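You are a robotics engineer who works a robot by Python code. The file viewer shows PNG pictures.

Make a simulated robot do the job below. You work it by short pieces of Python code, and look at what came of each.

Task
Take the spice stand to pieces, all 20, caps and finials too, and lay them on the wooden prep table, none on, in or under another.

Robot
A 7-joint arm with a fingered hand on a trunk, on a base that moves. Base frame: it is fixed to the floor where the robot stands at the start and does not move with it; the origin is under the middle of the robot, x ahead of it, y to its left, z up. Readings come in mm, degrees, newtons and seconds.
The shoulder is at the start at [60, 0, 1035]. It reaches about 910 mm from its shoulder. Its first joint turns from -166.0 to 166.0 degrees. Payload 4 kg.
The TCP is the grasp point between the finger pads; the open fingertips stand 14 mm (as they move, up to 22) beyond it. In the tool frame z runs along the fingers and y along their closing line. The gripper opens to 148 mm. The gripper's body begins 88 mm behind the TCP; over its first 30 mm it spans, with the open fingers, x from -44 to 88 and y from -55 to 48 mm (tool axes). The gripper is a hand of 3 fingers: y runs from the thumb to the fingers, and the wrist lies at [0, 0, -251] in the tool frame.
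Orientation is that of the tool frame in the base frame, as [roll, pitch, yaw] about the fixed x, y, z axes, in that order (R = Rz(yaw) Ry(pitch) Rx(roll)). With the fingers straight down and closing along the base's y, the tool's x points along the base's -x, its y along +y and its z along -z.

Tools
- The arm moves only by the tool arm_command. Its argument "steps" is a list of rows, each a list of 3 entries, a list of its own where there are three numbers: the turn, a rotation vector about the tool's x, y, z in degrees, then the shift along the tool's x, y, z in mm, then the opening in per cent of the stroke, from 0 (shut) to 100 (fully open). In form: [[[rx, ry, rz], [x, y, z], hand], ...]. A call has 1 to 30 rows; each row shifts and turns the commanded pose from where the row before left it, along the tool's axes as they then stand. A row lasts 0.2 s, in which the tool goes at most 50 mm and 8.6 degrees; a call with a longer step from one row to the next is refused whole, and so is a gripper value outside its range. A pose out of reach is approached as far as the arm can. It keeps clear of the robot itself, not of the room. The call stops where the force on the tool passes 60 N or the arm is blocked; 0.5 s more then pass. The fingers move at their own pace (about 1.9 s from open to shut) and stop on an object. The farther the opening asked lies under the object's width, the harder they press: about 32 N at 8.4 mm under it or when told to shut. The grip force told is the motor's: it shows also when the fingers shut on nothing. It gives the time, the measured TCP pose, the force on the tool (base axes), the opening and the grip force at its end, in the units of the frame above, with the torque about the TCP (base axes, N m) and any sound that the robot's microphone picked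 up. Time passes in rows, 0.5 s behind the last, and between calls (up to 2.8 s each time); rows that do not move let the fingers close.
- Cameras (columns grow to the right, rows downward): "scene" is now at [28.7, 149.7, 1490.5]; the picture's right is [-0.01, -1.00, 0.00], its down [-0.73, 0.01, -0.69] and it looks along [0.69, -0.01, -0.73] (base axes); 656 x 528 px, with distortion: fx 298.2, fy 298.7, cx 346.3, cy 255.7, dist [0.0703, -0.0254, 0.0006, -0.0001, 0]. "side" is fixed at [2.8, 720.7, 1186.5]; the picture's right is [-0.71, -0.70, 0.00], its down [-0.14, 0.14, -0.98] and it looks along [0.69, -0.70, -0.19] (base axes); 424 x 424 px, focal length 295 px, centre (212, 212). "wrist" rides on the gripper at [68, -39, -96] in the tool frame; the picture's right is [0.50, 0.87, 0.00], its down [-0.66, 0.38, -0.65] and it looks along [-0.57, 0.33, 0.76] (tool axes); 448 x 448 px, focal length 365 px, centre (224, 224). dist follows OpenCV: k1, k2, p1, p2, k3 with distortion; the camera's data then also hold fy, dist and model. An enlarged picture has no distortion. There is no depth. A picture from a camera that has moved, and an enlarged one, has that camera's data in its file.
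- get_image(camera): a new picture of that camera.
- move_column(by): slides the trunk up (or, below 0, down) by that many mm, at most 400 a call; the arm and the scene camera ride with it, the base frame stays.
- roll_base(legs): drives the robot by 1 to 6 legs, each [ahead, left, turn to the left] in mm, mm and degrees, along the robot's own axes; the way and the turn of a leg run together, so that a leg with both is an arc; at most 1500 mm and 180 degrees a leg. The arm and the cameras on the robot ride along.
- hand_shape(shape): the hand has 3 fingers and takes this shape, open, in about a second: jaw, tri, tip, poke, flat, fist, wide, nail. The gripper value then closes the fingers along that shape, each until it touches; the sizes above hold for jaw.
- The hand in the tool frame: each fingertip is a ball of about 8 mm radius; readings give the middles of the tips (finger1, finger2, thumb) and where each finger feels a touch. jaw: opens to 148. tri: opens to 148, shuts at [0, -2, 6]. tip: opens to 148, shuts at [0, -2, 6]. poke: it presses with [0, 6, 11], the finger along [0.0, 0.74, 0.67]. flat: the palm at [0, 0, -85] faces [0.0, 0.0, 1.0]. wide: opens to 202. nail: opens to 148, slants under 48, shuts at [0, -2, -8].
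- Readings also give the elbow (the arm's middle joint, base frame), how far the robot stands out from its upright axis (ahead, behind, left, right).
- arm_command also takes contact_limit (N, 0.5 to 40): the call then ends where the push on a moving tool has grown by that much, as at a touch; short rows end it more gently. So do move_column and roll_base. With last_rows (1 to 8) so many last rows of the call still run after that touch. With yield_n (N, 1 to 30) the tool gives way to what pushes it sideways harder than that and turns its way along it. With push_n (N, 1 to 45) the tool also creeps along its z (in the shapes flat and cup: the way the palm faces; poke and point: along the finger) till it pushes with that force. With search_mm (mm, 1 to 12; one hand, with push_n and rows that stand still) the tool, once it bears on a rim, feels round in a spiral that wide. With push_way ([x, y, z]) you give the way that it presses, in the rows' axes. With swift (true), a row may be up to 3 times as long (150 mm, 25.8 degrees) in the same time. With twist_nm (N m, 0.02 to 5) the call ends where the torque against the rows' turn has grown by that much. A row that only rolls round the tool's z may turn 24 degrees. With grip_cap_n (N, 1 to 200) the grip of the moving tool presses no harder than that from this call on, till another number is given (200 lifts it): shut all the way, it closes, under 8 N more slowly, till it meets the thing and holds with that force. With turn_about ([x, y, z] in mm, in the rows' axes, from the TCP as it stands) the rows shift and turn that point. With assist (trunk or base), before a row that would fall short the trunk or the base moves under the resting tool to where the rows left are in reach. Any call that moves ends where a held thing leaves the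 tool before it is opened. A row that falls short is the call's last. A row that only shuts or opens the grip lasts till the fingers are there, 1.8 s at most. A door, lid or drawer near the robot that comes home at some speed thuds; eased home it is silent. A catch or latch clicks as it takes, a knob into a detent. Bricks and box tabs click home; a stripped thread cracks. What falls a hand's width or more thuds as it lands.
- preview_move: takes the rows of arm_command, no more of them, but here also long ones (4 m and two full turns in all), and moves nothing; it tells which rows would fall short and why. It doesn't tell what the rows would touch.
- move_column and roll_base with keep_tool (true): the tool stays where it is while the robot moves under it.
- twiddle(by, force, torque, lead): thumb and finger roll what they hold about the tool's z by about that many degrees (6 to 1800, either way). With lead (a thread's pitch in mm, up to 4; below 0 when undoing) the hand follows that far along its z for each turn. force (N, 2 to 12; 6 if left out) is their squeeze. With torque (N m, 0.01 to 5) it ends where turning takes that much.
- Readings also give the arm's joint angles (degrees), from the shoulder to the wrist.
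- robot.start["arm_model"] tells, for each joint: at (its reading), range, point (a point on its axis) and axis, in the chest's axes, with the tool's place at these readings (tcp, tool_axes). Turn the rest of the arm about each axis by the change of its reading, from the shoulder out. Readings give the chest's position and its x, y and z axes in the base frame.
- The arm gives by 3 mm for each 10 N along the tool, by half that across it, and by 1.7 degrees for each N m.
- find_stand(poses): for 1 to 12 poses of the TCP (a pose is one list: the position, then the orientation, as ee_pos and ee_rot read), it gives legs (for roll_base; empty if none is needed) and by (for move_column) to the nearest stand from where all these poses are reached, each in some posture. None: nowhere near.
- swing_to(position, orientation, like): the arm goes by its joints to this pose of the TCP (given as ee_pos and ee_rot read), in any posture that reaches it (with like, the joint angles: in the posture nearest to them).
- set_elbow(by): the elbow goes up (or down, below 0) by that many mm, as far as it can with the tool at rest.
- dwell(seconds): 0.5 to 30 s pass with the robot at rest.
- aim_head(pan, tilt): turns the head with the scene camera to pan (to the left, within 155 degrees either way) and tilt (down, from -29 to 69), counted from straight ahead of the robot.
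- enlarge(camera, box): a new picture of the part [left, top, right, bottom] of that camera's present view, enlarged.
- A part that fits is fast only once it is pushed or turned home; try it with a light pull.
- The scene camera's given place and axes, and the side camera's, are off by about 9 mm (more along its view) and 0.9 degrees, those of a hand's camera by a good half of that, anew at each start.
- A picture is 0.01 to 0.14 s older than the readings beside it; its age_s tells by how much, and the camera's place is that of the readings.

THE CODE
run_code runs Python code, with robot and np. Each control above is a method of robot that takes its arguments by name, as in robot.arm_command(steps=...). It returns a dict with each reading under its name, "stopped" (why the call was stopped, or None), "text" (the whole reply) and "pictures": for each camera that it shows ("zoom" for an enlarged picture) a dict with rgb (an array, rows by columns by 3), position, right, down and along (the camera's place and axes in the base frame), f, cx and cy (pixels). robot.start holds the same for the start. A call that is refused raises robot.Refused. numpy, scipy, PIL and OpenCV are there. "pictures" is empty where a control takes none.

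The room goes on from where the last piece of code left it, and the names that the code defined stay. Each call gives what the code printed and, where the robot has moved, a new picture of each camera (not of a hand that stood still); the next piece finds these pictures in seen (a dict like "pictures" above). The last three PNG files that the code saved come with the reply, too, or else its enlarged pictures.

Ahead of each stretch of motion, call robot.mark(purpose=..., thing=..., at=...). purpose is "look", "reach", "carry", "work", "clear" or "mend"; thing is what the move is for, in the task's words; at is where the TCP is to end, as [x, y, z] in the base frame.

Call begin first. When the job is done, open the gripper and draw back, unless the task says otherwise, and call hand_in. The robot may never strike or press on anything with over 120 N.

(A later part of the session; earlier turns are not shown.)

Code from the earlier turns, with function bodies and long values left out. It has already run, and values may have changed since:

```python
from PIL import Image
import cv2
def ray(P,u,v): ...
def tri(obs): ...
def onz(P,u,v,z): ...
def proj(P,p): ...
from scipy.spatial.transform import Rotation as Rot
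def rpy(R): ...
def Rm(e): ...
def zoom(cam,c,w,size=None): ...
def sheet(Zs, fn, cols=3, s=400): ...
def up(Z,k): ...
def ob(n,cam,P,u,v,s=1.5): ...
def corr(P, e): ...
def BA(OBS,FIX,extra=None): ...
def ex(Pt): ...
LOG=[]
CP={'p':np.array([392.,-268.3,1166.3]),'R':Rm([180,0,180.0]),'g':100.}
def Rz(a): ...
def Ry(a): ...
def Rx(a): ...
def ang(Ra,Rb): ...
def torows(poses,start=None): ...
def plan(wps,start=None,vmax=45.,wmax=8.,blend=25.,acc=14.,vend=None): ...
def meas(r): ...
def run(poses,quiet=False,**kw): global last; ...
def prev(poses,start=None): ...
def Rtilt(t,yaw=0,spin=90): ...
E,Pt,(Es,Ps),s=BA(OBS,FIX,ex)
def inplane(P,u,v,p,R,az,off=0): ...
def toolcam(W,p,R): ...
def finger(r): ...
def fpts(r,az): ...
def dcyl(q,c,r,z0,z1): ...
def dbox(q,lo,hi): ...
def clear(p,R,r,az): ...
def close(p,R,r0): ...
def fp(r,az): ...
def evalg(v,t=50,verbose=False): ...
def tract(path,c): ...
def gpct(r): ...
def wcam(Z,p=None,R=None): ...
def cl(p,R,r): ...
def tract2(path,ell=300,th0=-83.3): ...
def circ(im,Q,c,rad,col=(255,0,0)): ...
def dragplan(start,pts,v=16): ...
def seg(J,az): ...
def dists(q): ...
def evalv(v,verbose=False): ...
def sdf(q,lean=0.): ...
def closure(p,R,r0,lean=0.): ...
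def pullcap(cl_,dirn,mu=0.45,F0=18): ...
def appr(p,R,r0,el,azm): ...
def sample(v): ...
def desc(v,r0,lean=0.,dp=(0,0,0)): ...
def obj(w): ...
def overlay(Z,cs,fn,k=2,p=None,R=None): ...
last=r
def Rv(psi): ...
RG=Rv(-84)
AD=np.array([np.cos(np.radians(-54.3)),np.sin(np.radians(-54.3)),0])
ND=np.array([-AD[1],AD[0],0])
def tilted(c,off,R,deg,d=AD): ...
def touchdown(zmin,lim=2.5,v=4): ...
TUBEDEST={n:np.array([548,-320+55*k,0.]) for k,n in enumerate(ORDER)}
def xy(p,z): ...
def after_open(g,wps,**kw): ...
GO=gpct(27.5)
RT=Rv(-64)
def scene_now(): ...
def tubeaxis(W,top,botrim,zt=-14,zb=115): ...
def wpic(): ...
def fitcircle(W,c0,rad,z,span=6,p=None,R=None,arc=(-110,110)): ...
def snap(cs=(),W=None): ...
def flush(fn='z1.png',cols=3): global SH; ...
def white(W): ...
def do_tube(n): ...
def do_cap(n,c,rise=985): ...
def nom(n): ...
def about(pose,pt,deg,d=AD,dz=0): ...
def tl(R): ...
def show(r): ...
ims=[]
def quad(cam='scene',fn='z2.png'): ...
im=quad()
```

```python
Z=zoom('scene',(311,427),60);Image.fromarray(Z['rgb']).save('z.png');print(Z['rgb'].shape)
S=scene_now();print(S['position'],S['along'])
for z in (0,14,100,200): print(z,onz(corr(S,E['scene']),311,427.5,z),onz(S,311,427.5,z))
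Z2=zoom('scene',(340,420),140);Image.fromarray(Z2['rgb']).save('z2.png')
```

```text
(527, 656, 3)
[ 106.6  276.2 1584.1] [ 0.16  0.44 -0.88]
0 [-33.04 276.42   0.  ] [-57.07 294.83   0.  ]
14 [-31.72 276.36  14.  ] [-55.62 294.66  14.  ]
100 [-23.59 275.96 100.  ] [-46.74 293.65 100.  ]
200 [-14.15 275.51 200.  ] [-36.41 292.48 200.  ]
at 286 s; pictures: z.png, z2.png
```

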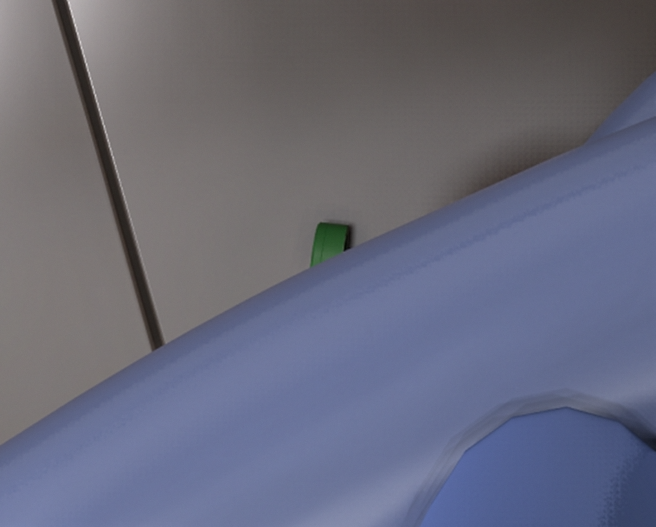

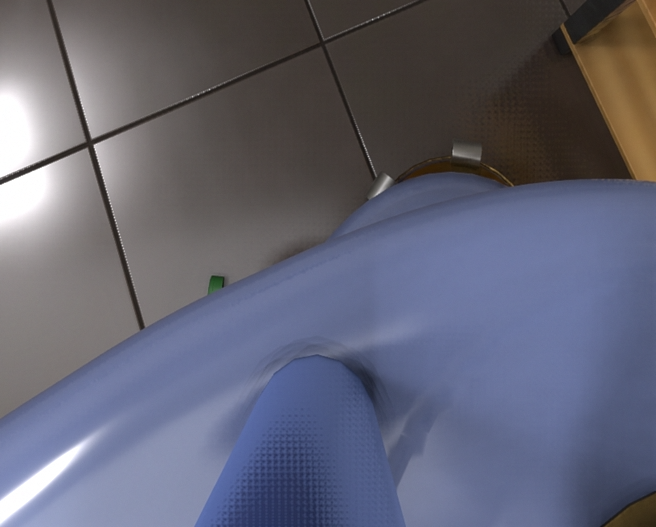

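```python
CAPFLOOR=np.array([-45,283,14.])
for c,r in LOG[:60]:
    p,R=meas(r)
    print(r['time'],np.round(p),np.round(r['ee_rot']),'F',r['wrist_force'],'M',r['moment'],r['finger_gap'],r['gripper_force'],r.get('heard'),bool(r['stopped']))
```

```text
6.4 [952. -40. 883.] [-133.    0.  -91.] F [0.2, -0.1, 0.5] M [0.0, 0.0, 0.0] 0.0 32.4 None False
7.6 [1008.  -43.  847.] [-133.    0.  -90.] F [-0.3, 0.0, -0.6] M [-0.06, -0.01, -0.01] 0.0 32.2 None False
9.5 [1006.  -42.  837.] [-133.    0.  -90.] F [0.3, -0.9, 1.2] M [0.03, 0.0, 0.01] 0.0 32.4 None True
11.6 [992. -42. 831.] [-132.    0.  -90.] F [9.2, 0.9, 20.8] M [-0.02, -0.23, 0.03] 0.0 32.6 None False
13.8 [960.  44. 942.] [-131.    8.  -96.] F [0.0, -0.4, 0.2] M [0.0, 0.01, -0.01] 46.0 0.0 None False
19.9 [1038.  144.  876.] [-131.    8.  -96.] F [0.2, 0.5, 0.2] M [-0.01, 0.02, 0.01] 85.5 0.0 None False
25.4 [1036.  144.  877.] [-131.    7.  -96.] F [-1.8, -0.8, 3.7] M [-0.26, 0.14, -0.03] 36.0 31.5 None False
29.0 [1003.  157.  878.] [-130.    8.  -96.] F [7.1, -0.3, 4.8] M [-0.14, -0.32, 0.01] 28.9 4.9 pop, pop False
33.5 [916. -46. 923.] [-130.    0.  -90.] F [0.0, 0.1, 0.2] M [0.0, -0.01, -0.01] 102.0 0.1 None False
36.7 [1009.  -40.  846.] [-128.    0.  -90.] F [0.3, 0.7, -0.1] M [-0.03, -0.01, 0.0] 0.0 0.1 None False
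38.0 [1007.  -40.  832.] [-127.    0.  -90.] F [-0.1, 0.7, 0.5] M [0.02, 0.0, 0.0] 0.0 0.0 None False
40.5 [984. -34. 825.] [-126.    0.  -90.] F [8.4, -1.1, 16.1] M [0.0, -0.28, -0.01] 0.0 0.1 None False
44.5 [951. 148. 935.] [-125.    4.  -99.] F [-0.1, -0.2, -0.2] M [0.0, 0.01, 0.01] 0.0 0.0 None False
46.9 [997. 139. 895.] [-126.    4.  -99.] F [0.3, 0.0, 0.3] M [-0.01, 0.02, -0.01] 83.3 0.0 None False
48.5 [1019.  138.  877.] [-126.    4.  -99.] F [-0.1, -0.2, -0.1] M [0.01, 0.0, 0.01] 84.6 0.1 None False
50.2 [1020.  139.  877.] [-125.    4.  -98.] F [0.4, -0.1, 2.0] M [0.01, -0.03, 0.0] 41.5 0.1 None False
54.0 [941. 139. 876.] [-125.    4.  -99.] F [0.1, 0.1, -0.1] M [0.0, 0.02, 0.0] 41.7 0.0 None False
58.1 [1039.  129.  920.] [-129.    3.  -96.] F [-0.5, 0.3, -0.1] M [0.01, -0.04, 0.03] 0.0 0.0 None False
59.9 [1038.  128.  902.] [-129.    3.  -96.] F [0.2, 0.1, 1.7] M [0.03, 0.0, -0.01] 0.0 0.0 None True
63.4 [969. 125. 893.] [-129.    3.  -96.] F [-0.4, 0.2, 0.0] M [0.0, -0.02, -0.01] 0.0 0.1 None False
65.0 [967. 155. 911.] [-122.   -0. -108.] F [-1.1, 0.0, 0.0] M [0.02, 0.01, -0.02] 0.0 0.0 None False
67.4 [1002.  149.  888.] [-122.   -0. -108.] F [0.3, 0.3, 0.6] M [-0.02, 0.0, 0.03] 94.6 0.0 None False
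68.9 [1022.  140.  874.] [-122.   -0. -108.] F [-0.2, 0.5, 0.0] M [-0.03, 0.01, -0.02] 94.2 0.1 None False
72.5 [1026.  140.  880.] [-121.   -0. -108.] F [10.3, -3.6, 10.5] M [-0.06, -0.4, 0.07] 30.5 31.5 None False
74.6 [1002.  138.  881.] [-120.    0. -107.] F [11.4, 0.2, 9.9] M [-0.07, -0.6, 0.22] 28.8 31.7 None False
79.2 [858. 135. 882.] [-120.    0. -106.] F [20.3, -6.4, 8.5] M [-0.16, -0.92, 0.72] 27.7 31.7 None False
82.9 [707. 142. 883.] [-120.   -0.  -99.] F [18.7, -2.8, 3.0] M [-0.16, -1.02, 0.75] 27.9 32.2 None False
91.2 [538. 313. 882.] [-121.   -1. -127.] F [11.2, -15.3, 6.2] M [-0.48, -0.39, 1.04] 27.9 31.4 None False
92.5 [543. 304. 883.] [-121.   -0. -126.] F [5.1, 3.2, 4.4] M [-0.39, -0.55, 0.52] 27.9 32.3 None False
94.4 [535. 309. 883.] [-122.   -0. -128.] F [-0.7, -0.1, 0.1] M [0.01, 0.02, -0.02] 83.3 0.0 None False
99.9 [ 701.   52. 1001.] [-180.   -0.   96.] F [0.0, 0.3, -0.1] M [0.01, 0.0, 0.02] 48.7 0.1 None False
101.4 [703.  60. 939.] [-180.   -0.   96.] F [0.4, -1.1, 0.6] M [-0.02, -0.01, 0.03] 48.7 0.1 None False
102.9 [703.  60. 939.] [-180.   -0.   96.] F [-0.3, 0.1, 0.2] M [-0.01, -0.02, 0.01] 24.8 11.5 None False
104.5 [702.  63. 953.] [-180.   -0.   96.] F [0.5, 0.2, -1.0] M [-0.01, 0.0, 0.02] 24.0 20.1 None False
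105.6 [702.  63. 939.] [-180.   -0.   96.] F [-0.7, -1.0, -0.6] M [-0.07, -0.02, 0.01] 24.8 31.5 None False
106.7 [702.  62. 939.] [-176.   -7.   96.] F [-0.2, 0.0, 1.2] M [0.03, 0.0, -0.01] 24.8 32.0 pop False
108.8 [701.  63. 970.] [-180.    0.   96.] F [0.2, -0.4, -0.9] M [0.02, 0.0, -0.02] 24.0 22.3 None False
111.3 [816.  78. 826.] [-180.    0.   65.] F [-0.2, -0.2, 0.7] M [0.01, 0.04, 0.01] 24.0 22.1 None False
112.8 [815.  79. 815.] [-180.    0.   65.] F [-1.3, -0.2, 1.4] M [-0.03, -0.02, 0.03] 24.3 25.6 None True
116.8 [703.  64. 921.] [-180.   -0.   96.] F [1.1, 0.2, 1.2] M [0.01, 0.06, 0.01] 38.1 0.1 None False
117.9 [703.  64. 923.] [-180.   -0.   96.] F [0.6, -0.5, 0.3] M [-0.02, 0.02, 0.02] 19.4 13.1 None False
119.7 [ 703.   62. 1020.] [-180.   -0.   96.] F [-1.2, 0.8, -0.9] M [0.0, 0.01, 0.02] 19.2 20.0 None False
123.1 [ 548. -322.  925.] [-180.   -0.  116.] F [-0.8, -0.2, -0.2] M [0.01, -0.01, 0.01] 19.9 19.5 None False
124.5 [ 548. -322.  914.] [-180.   -0.  116.] F [-0.9, 0.7, 0.6] M [-0.02, 0.03, -0.01] 19.1 20.1 None True
125.9 [ 548. -322.  914.] [-180.   -0.  116.] F [0.0, 0.5, 0.3] M [0.01, -0.01, 0.0] 40.3 0.0 None False
129.8 [678.  98. 940.] [-180.   -0.   96.] F [0.1, 0.7, -0.6] M [-0.01, -0.01, 0.0] 44.5 0.0 None False
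131.1 [677.  97. 942.] [-180.   -0.   96.] F [-0.5, -0.4, 0.1] M [-0.02, -0.01, -0.01] 25.5 10.4 None False
132.2 [678.  98. 942.] [-176.   -7.   96.] F [0.2, 0.5, 0.6] M [0.0, -0.01, -0.01] 26.0 22.1 pop False
133.9 [680.  96. 971.] [-180.    0.   96.] F [-0.1, 0.4, 0.3] M [0.0, 0.0, -0.01] 26.0 22.4 None False
136.4 [784. 123. 822.] [-180.    0.   65.] F [-1.7, -0.3, 0.8] M [-0.01, 0.05, -0.01] 26.0 22.1 None False
137.9 [784. 123. 813.] [-180.    0.   65.] F [-1.0, 1.6, 0.2] M [0.0, -0.02, 0.0] 26.0 27.2 None True
142.0 [681.  92. 921.] [-180.   -0.   96.] F [1.0, 0.0, 0.5] M [-0.02, 0.03, 0.02] 38.4 0.0 None False
143.3 [681.  92. 921.] [-180.   -0.   96.] F [-0.5, -1.2, 0.2] M [-0.02, 0.03, -0.02] 18.8 14.2 None False
147.6 [ 547. -268.  922.] [-180.   -0.  116.] F [0.5, -0.5, -0.7] M [0.0, -0.01, 0.0] 18.8 13.7 None False
148.8 [ 547. -268.  916.] [-180.   -0.  116.] F [-0.1, -0.2, -0.6] M [-0.02, 0.0, 0.01] 19.1 17.0 None True
150.2 [ 547. -268.  916.] [-180.   -0.  116.] F [-0.4, -0.2, -0.4] M [0.03, -0.02, 0.02] 39.4 0.1 None False
153.9 [653. 131. 946.] [-180.   -0.   96.] F [0.5, 0.3, -0.4] M [-0.03, 0.01, -0.03] 44.0 0.0 None False
155.4 [653. 130. 945.] [-180.   -0.   96.] F [-0.3, -0.2, -0.2] M [0.0, -0.01, -0.01] 26.2 22.3 None False
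156.5 [653. 129. 944.] [-176.   -7.   96.] F [0.2, 0.0, 0.6] M [0.0, -0.01, -0.03] 26.6 23.1 pop False
158.2 [654. 132. 970.] [-180.   -0.   96.] F [0.5, -1.1, 0.2] M [0.01, 0.0, 0.0] 26.3 22.4 None False
at 286 s; pictures: none, as the robot has not moved
```

```python
Z=zoom('scene',(520,340),70);Image.fromarray(Z['rgb']).save('z.png')
Z=zoom('side',(180,290),70);Image.fromarray(cv2.resize(Z['rgb'],None,fx=2,fy=2,interpolation=cv2.INTER_CUBIC)).save('z2.png')
W=wpic()
Q=wcam(W)
c,s=fitcircle(W,[526,303],10.25,907,span=10,arc=(-180,180));print('finial',c,s,c@AD,c@ND)
c3,s=fitcircle(W,[550,266],10.0,937,span=8,arc=(-70,70));print('tube',c3,s,c3@AD,c3@ND)
overlay(W,[(c,10.25),(c3,10),(xy(c,892),10.25)],'w.png',k=2);print(CP)
```

```text
finial [526.8 303.4 907. ] 7.2706957 61.0233680834287 604.8520054920496
tube [543.6 274.  937. ] 7.681737 94.70211612483062 601.3388971299621
{'p': array([551.2, 264.2, 967.7]), 'R': array([[-0.1 ,  0.99, -0.08],
       [ 0.99,  0.11,  0.11],
       [ 0.12, -0.07, -0.99]]), 'g': np.float64(0.0)}
at 286 s; pictures: z.png, z2.png, w.png
```

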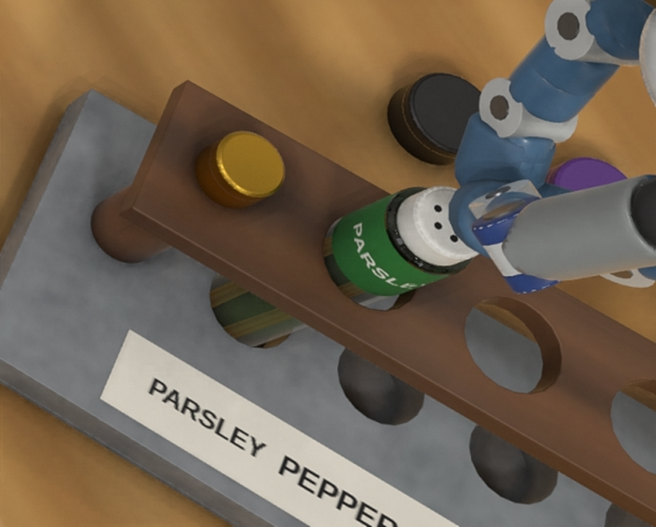

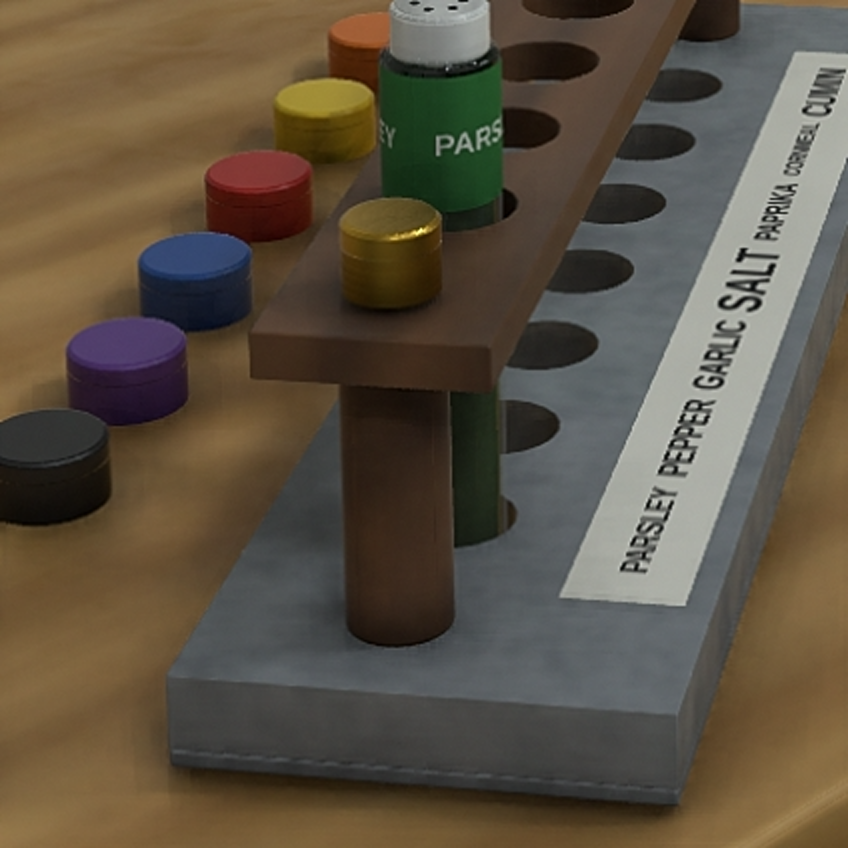

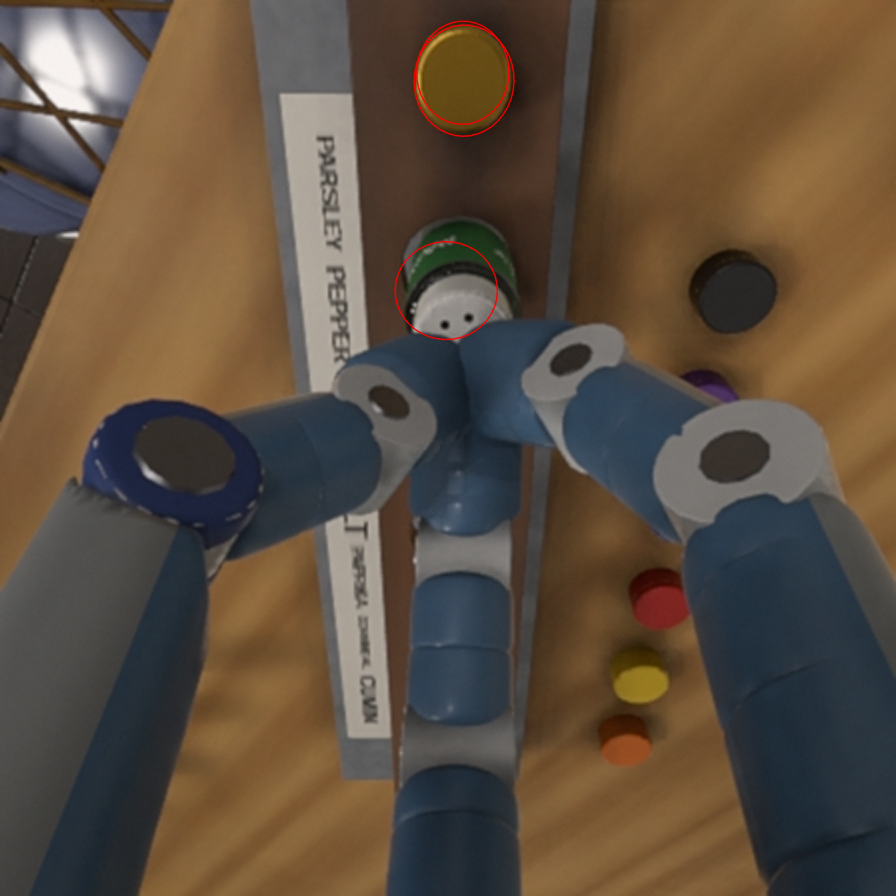

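```python
ct=onz(Q,231,165,937.5);print(ct,ct@AD,ct@ND, TUBEDEST['green'])
t_=xy(ct,923)-ND*0.7
robot.mark(purpose="reach",thing="parsley tube",at=t_.tolist())
ps=[(CP['p']+[0,0,1],CP['R'],GO*0.5),(CP['p']+[0,0,1],Rot.from_rotvec(Rot.from_matrix(RG@CP['R'].T).as_rotvec()*0.3).as_matrix()@CP['R'],GO)]
ps+=plan([dict(p=xy(t_,955),R=RG,b=8,v=10),dict(p=t_,v=18)],start=dict(p=ps[-1][0],R=ps[-1][1],g=GO),acc=8)
r=run(ps);print(r.get('heard'))
W=snap()
r=run([(CP['p'],RG,0)],grip_cap_n=20,quiet=True);print(r['fingertips'],r['finger_gap'],r.get('heard'),r['wrist_force'])
snap();flush()
```

```text
[550.81 269.59 937.5 ] 102.49187420277715 604.616213150825 [548.  10.   0.]
t 288.1 rows 9 pos [550.1 270.3 922.4] err [-0.14  1.12 -0.6 ] rerr [0.07 0.31 0.  ] F [-0.1, -0.3, -1.1] M [0.0, 0.02, 0.0] gap 38.1 0.0 q [-61.7, 35.5, -37.5, 116.8, 34.4, 39.2, -4.3]
None
[[16.2, 9.7, 5.4], [-15.2, 7.3, 6.8], [0.1, -17.0, 5.2]] 21.2 None [-0.7, 0.2, 0.4]
at 290 s; pictures: scene, wrist, side, z1.png
```

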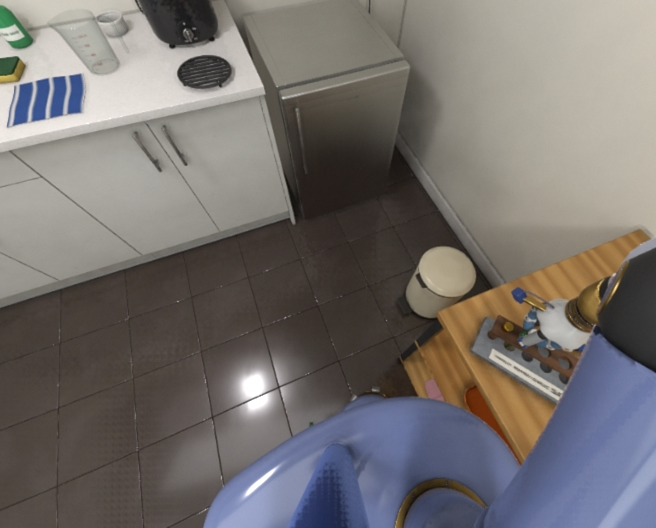

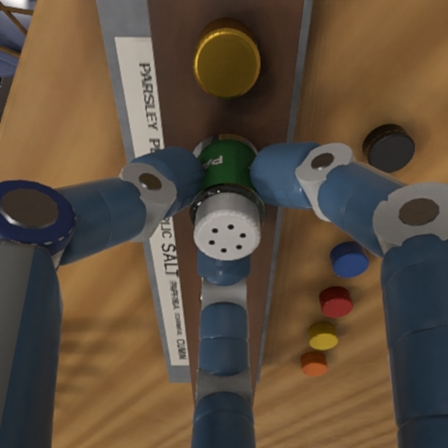

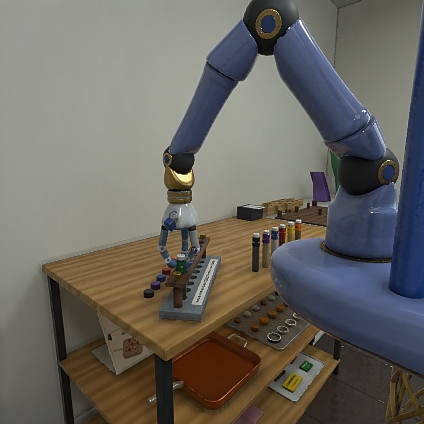

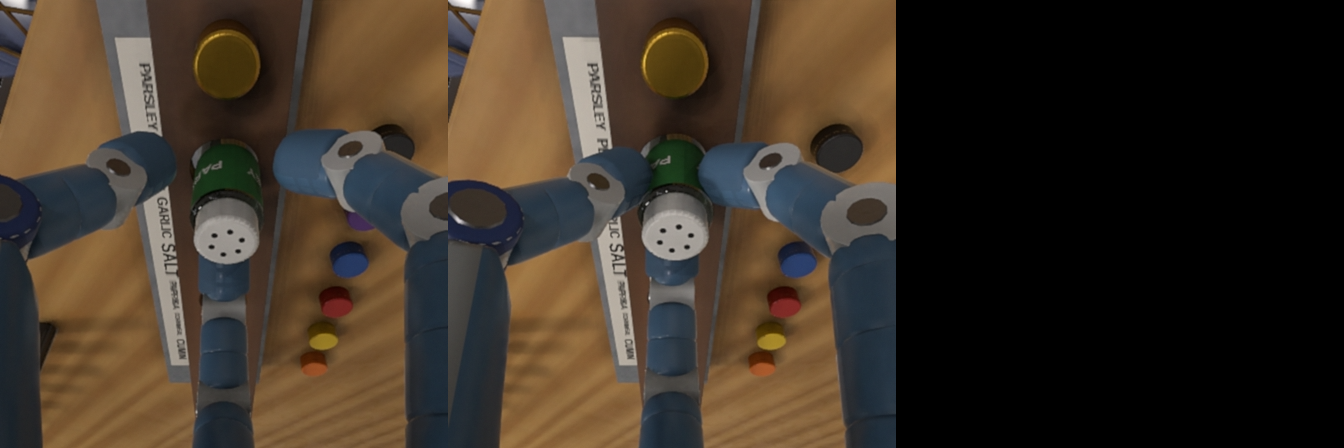

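```python
FINL=fitcircle(wpic(),[526.8,303.4],10.25,907,span=5,arc=(-180,180));print(FINL)
d=TUBEDEST['green'];robot.mark(purpose="carry",thing="parsley tube",at=xy(d,914).tolist())
r=run(plan([dict(p=xy(t_,1045),v=26,b=28),dict(p=xy(d,1010),R=RT,b=70),dict(p=xy(d,922))],acc=10));print(r.get('heard'))
snap()
if not r['stopped']:
    r=touchdown(906,lim=2.5);snap()
flush()
Z=zoom('side',(240,255),70);Image.fromarray(cv2.resize(Z['rgb'],None,fx=1.5,fy=1.5,interpolation=cv2.INTER_CUBIC)).save('z2.png')
```

```text
(array([525.8, 304.4, 907. ]), np.float32(7.278929))
t 293.3 rows 16 pos [547.8   9.4 923.1] err [-0.2 -0.6  1.1] rerr [ 0.05  0.13 -0.1 ] F [1.2, 0.3, -0.5] M [-0.01, -0.03, 0.01] gap 20.3 14.5 q [-26.0, 29.4, -38.9, 129.0, 35.3, 32.4, -66.0]
None
STOPPED stopped in row 4: the force on the tool changed by as much as was asked; the commanded pose now lies on the row's line, as far along as the tool got
touch z [547.7, 10.1, 916.8] [-0.9, -0.8, 0.0] True None
at 295 s; pictures: scene, wrist, side, z1.png, z2.png
```

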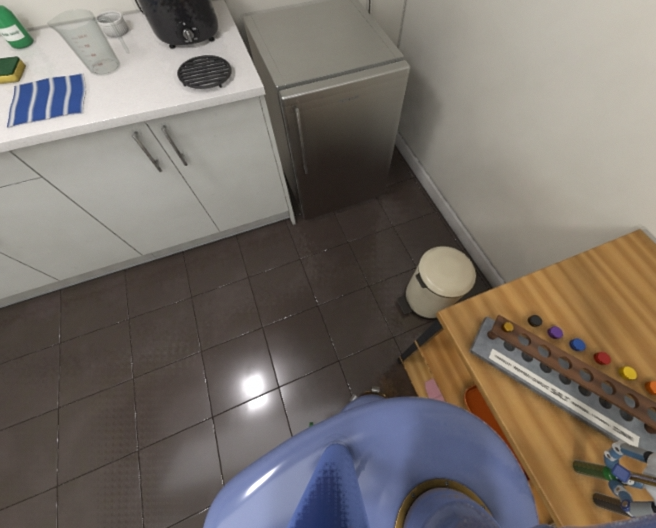

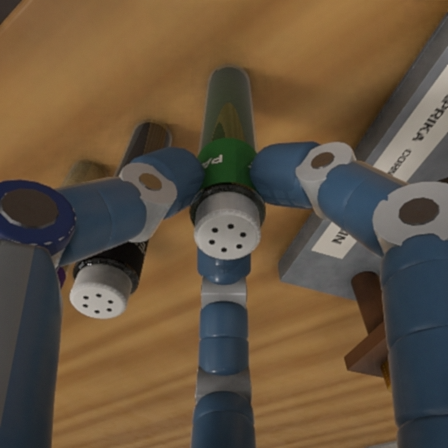

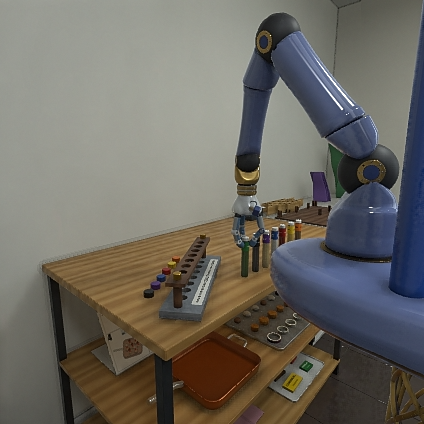

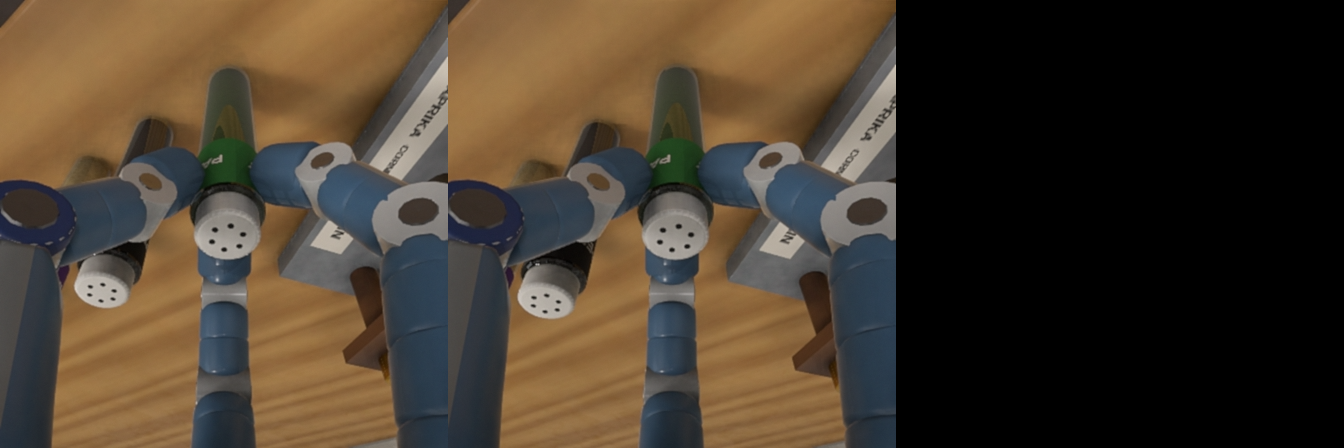

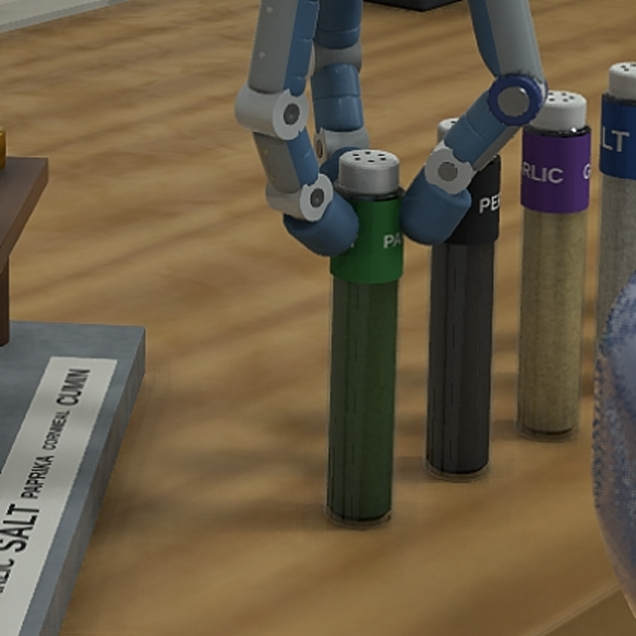

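```python
robot.mark(purpose="clear",thing="parsley tube",at=xy(CP['p'],975).tolist())
r=run([(CP['p'],RT,GO)]*2,quiet=True);print(r.get('heard'))
fR=405*AD+606*ND; RF=Rv(-24)
robot.mark(purpose="reach",thing="far finial",at=xy(fR,907).tolist())
r=run(plan([dict(p=xy(CP['p'],975),b=22,v=25),dict(p=xy(fR,972),R=RF,b=30),dict(p=xy(fR,935),g=gpct(26))]))
W=wpic();c,s=fitcircle(W,fR,10.25,907,span=9,arc=(-130,130));print(c,s,c@AD,c@ND)
overlay(W,[(c,10.25),(xy(c,892),10.25)],'w.png',k=2)
```

```text
None
t 298.7 rows 11 pos [727.6  26.  933.4] err [-0.86  1.27 -1.6 ] rerr [0.04 0.09 0.1 ] F [-0.2, -0.5, -0.6] M [0.05, 0.0, -0.02] gap 34.9 0.1 q [-15.7, 47.1, -29.1, 87.5, 26.6, 52.5, -88.2]
[731.46  20.93 907.  ] 7.4148912 409.83654103625724 606.2187939775222
at 299 s; pictures: scene, wrist, side, w.png
```

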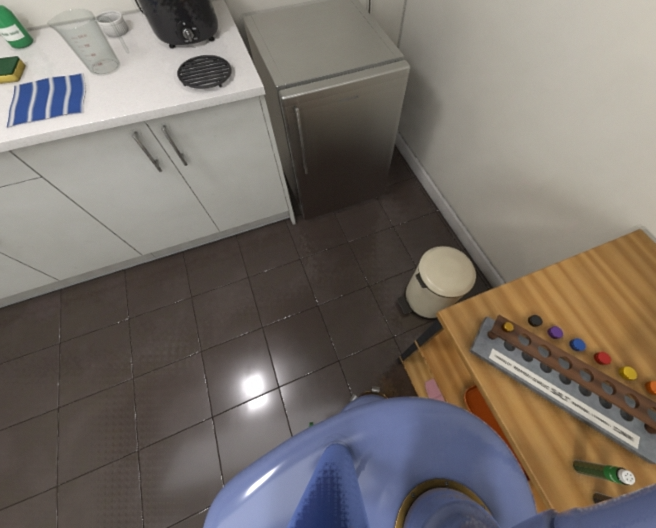

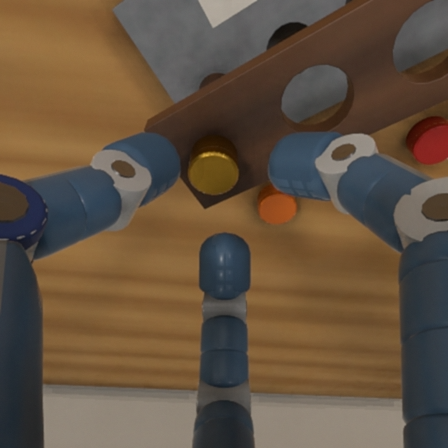

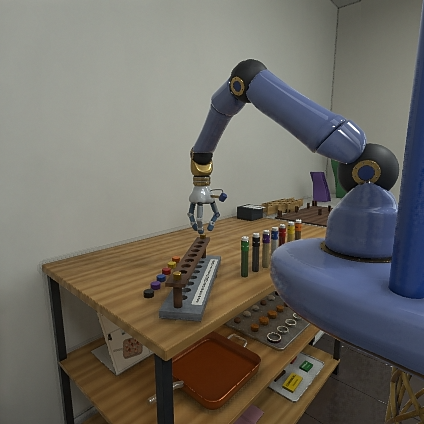

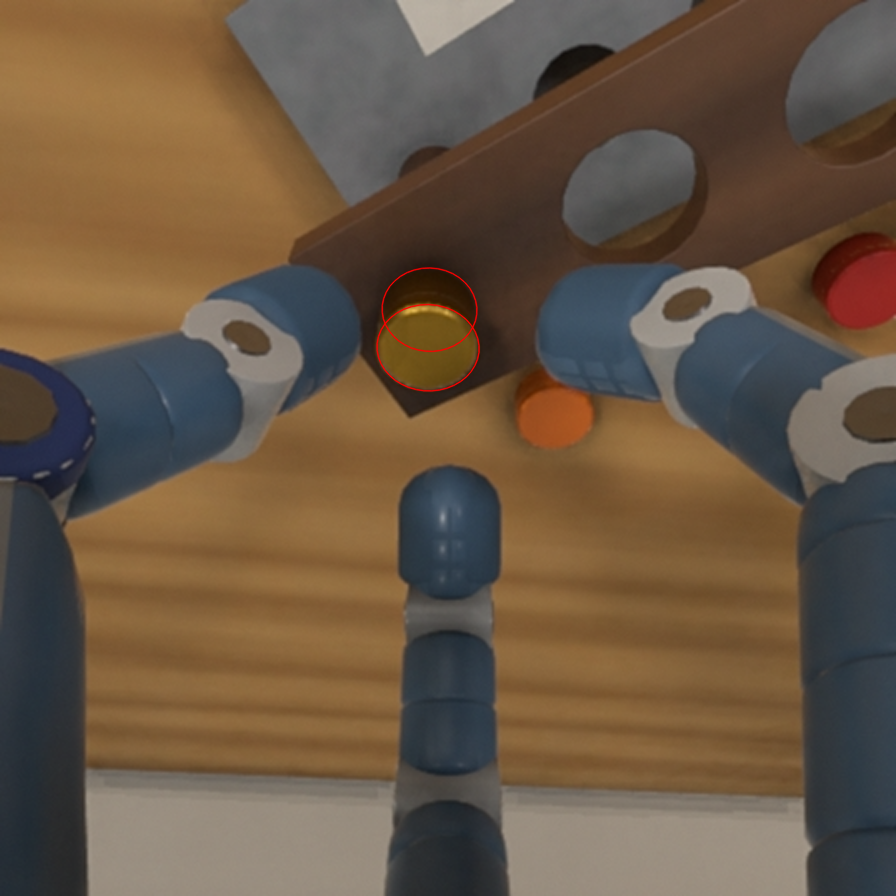

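```python
fR=c.copy();gp=xy(fR,908)
r=run(plan([dict(p=xy(fR,922),b=5,v=14),dict(p=gp,v=10)],acc=8));snap()
r=run([(CP['p'],RF,0)],grip_cap_n=200,quiet=True);show(r);print(r.get('touch'));snap()
robot.mark(purpose="work",thing="far finial (pry it loose)",at=gp.tolist())
pv=xy(fR,899)-AD*9;st=(gp,RF,0)
r=run([about(st,pv,a,d=-AD) for a in (2,5,8)],quiet=True);show(r);print(r.get('touch'));snap();flush()
```

```text
t 299.8 rows 4 pos [731.6  21.  907. ] err [ 0.14  0.07 -1.  ] rerr [-0.05  0.13  0.1 ] F [0.9, 0.0, 2.2] M [0.0, 0.01, -0.02] gap 35.0 0.1 q [-14.2, 50.2, -27.5, 86.5, 27.5, 50.2, -88.9]
300.5 cp a/n/z [409.8 606.2 908. ] m [409.5 606.9 906.8] tilt [ 0. -0.] [-0.1  0.1] F [-0.1 -0.9  2.3] M [-0.06 -0.02 -0.01] gap 19.4 None None [[16.5, 10.3, 6.0], [-16.5, 9.7, 5.8], [0.2, -17.0, 6.3]]
[None, None, [-0.6, -19.0, 14.7]]
301.7 cp a/n/z [408.5 606.2 909.2] m [406.2 606.7 908.5] tilt [-8. -0.] [-7.6  0.1] F [ 1.8 -0.6  1.2] M [-0.04 -0.01  0.  ] gap 14.1 None None [[12.8, 9.6, 4.9], [-10.3, 4.1, 2.9], [-0.4, -13.1, 6.3]]
[[11.1, 6.7, 5.5], [-7.5, 3.6, 3.4], [1.6, -9.1, 4.8]]
at 302 s; pictures: scene, wrist, side, z1.png
```

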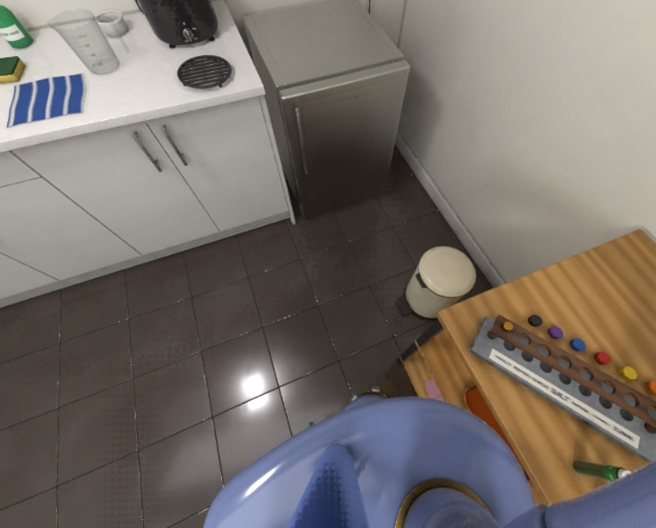

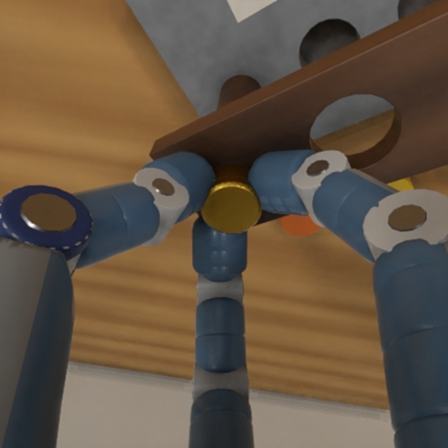

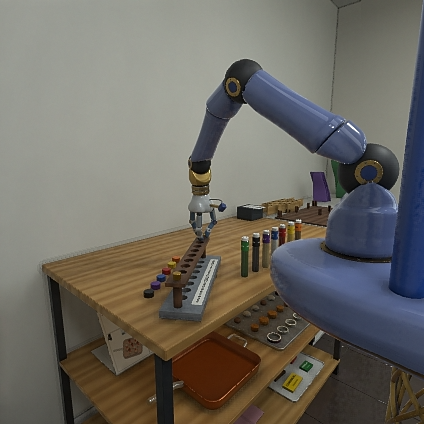

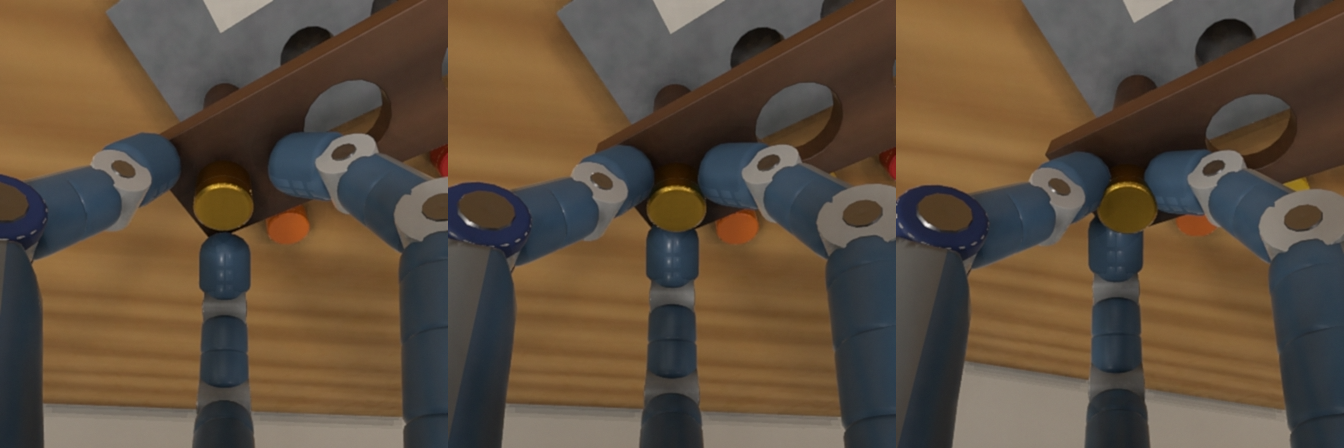

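```python
print(last['text'])
Z=zoom('side',(203,243),50);Image.fromarray(cv2.resize(Z['rgb'],None,fx=2,fy=2,interpolation=cv2.INTER_CUBIC)).save('z2.png')
Z=zoom('wrist',(230,170),220);Image.fromarray(cv2.resize(Z['rgb'],None,fx=2,fy=2,interpolation=cv2.INTER_CUBIC)).save('z.png')
```

```text
time: 301.7
ee_pos: [729.7, 24.2, 908.5]
ee_rot: [-176.1, 6.5, 156.3]
wrist_force: [0.5, -1.8, 1.2]
moment: [-0.03, 0.03, 0.0]
finger_gap: 14.1
gripper_force: 31.6
shape: jaw
fingertips: [[12.8, 9.6, 4.9], [-10.3, 4.1, 2.9], [-0.4, -13.1, 6.3]]
touch: [[11.1, 6.7, 5.5], [-7.5, 3.6, 3.4], [1.6, -9.1, 4.8]]
joint angles: [-20.5, 48.2, -30.8, 92.7, 25.0, 41.6, -85.1]
elbow: [466.1, 133.5, 1349.9]
joints allow a turn about the tool's z of: [280.0, -140.0]
trunk travel left (down, up): [-586.0, 4.0]
robot x, y, heading: [143.8, 57.2, -0.1]
stands out: [642.0, 313.0, 310.0, 309.0]
chest position: [142.2, 59.7, 1149.4]
chest axes: [[1.0, -0.0015, 0.0], [0.0015, 1.0, 0.0001], [0.0, -0.0001, 1.0]]
head pan, tilt: [69.9, 62.0]
at 302 s; pictures: z2.png, z.png
```

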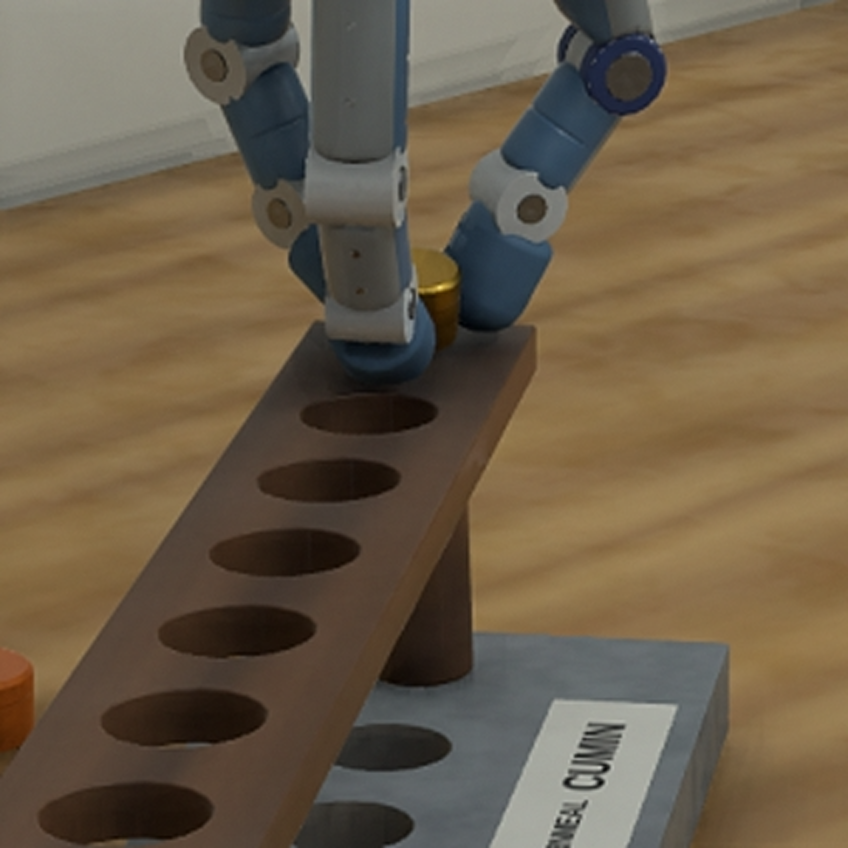

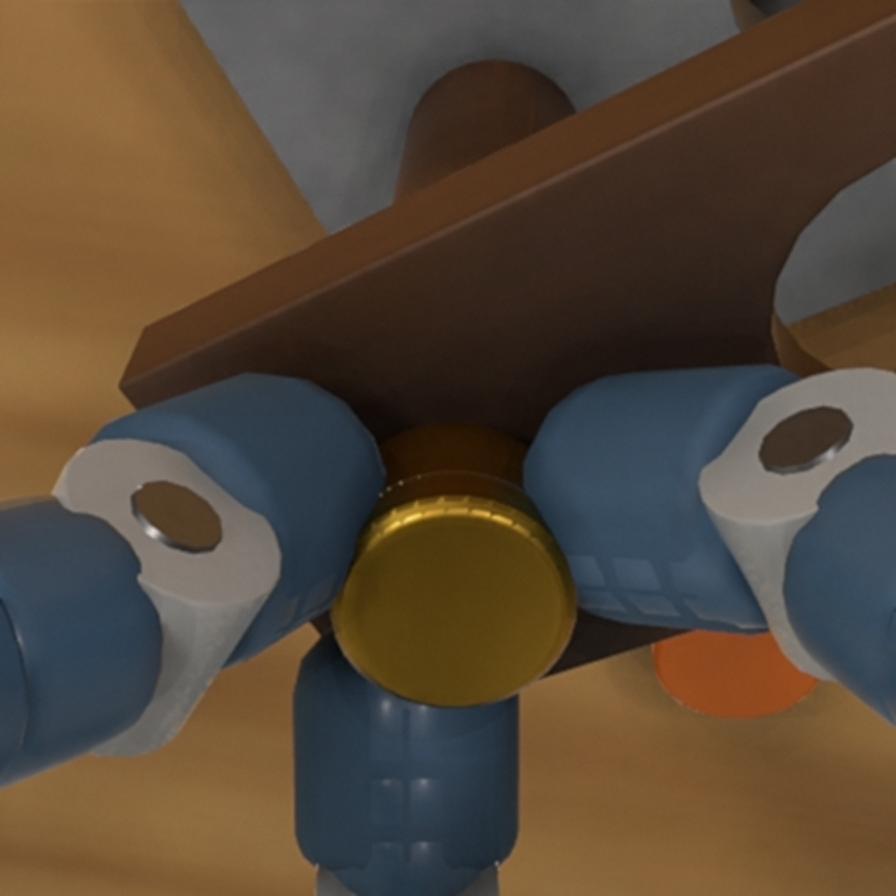

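```python
st=(CP['p'].copy(),CP['R'],0);pv=xy(fR,899)-AD*14
r=run([about(st,pv,a,d=-AD) for a in (2,5,8)],quiet=True);show(r);print(r.get('touch'))
Z=zoom('side',(203,243),50);Image.fromarray(cv2.resize(Z['rgb'],None,fx=2,fy=2,interpolation=cv2.INTER_CUBIC)).save('z2.png')
Z=zoom('wrist',(230,170),220);Image.fromarray(cv2.resize(Z['rgb'],None,fx=2,fy=2,interpolation=cv2.INTER_CUBIC)).save('z.png')
```

```text
302.8 cp a/n/z [407.  606.2 910.8] m [405.  604.6 910.6] tilt [-16.  -0.] [-15.8   0.1] F [-0.6 -0.   2.1] M [-0.06  0.04  0.01] gap 13.9 None None [[14.6, 8.7, 5.7], [-10.5, 6.2, 4.1], [-0.4, -13.1, 6.3]]
[[12.6, 6.4, 6.4], [-4.9, 4.5, 4.6], [1.2, -9.5, 5.1]]
at 303 s; pictures: scene, wrist, side, z2.png, z.png
```

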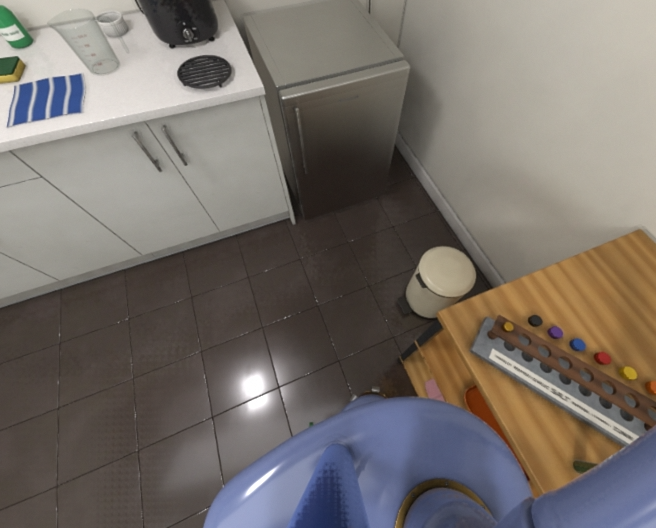

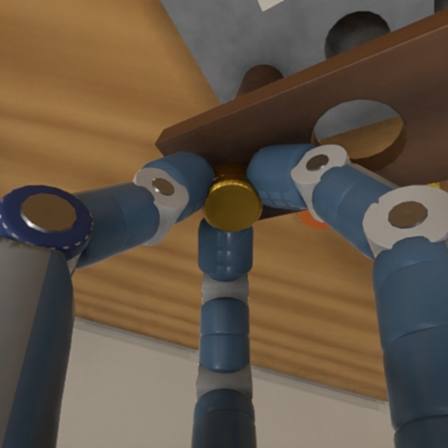

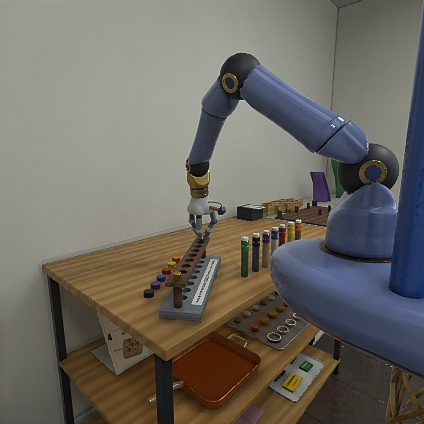

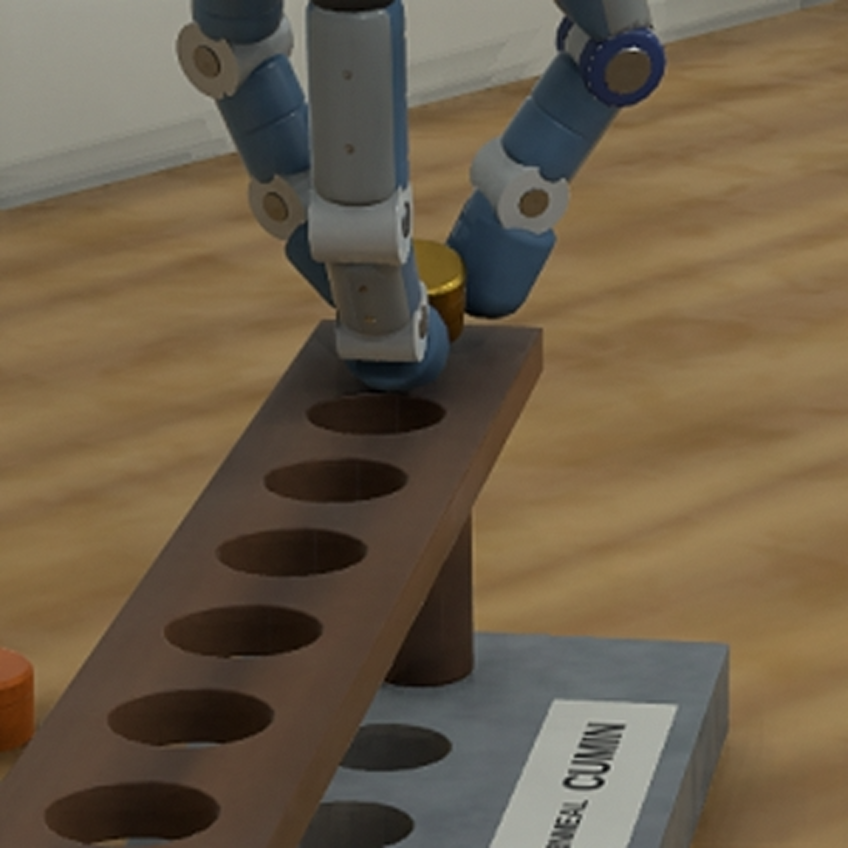

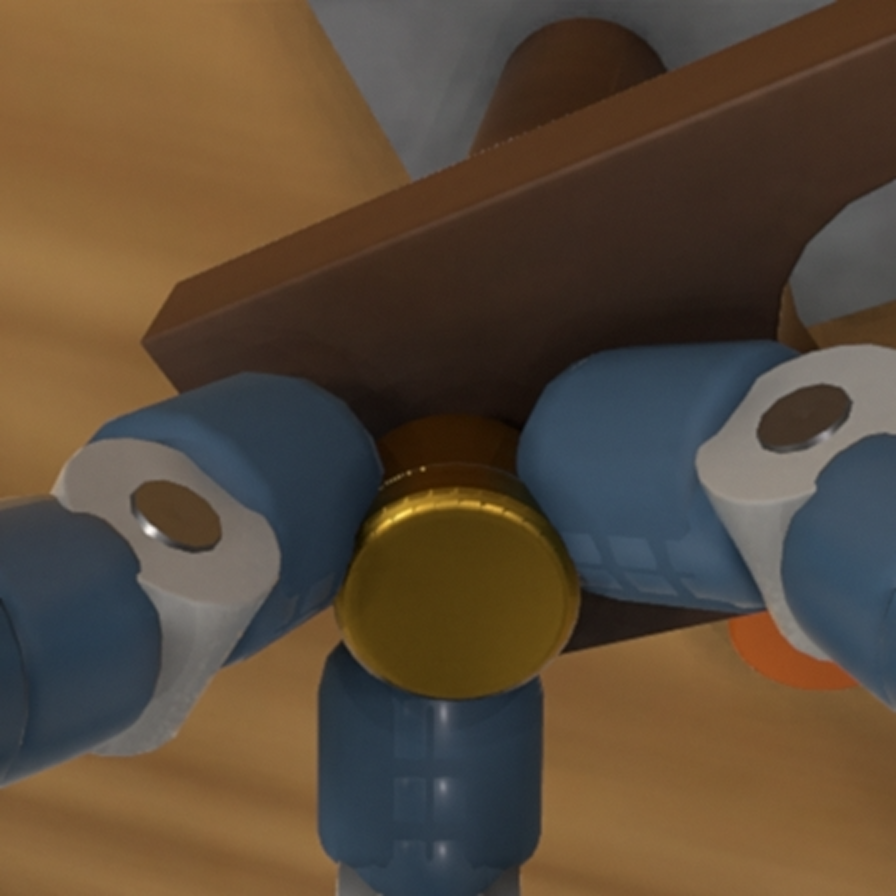

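```python
dF=np.array([790,-60.,0]);robot.mark(purpose="carry",thing="far finial",at=xy(dF,816).tolist())
st=(CP['p'].copy(),CP['R'],0)
R8=about((gp,RF,0),pv,7,d=-AD)[1]
r=run(plan([dict(p=xy(fR-AD*1.5,917),R=R8,v=8,b=3),dict(p=xy(fR-AD*1,938),R=RF,v=16)],acc=6),grip_cap_n=14,quiet=True);show(r)
Z=zoom('side',(203,243),50);Image.fromarray(cv2.resize(Z['rgb'],None,fx=2,fy=2,interpolation=cv2.INTER_CUBIC)).save('z2.png')
Z=zoom('wrist',(230,170),220);Image.fromarray(cv2.resize(Z['rgb'],None,fx=2,fy=2,interpolation=cv2.INTER_CUBIC)).save('z.png')
```

```text
305.5 cp a/n/z [408.8 606.2 938. ] m [408.1 606.4 937. ] tilt [ 0. -0.] [0.1 0.2] F [-1.3  0.4 -0.3] M [-0.03 -0.02  0.02] gap 13.2 None None [[14.6, 8.7, 5.7], [-11.5, 7.1, 4.5], [-0.4, -13.1, 6.3]]
at 306 s; pictures: scene, wrist, side, z2.png, z.png
```

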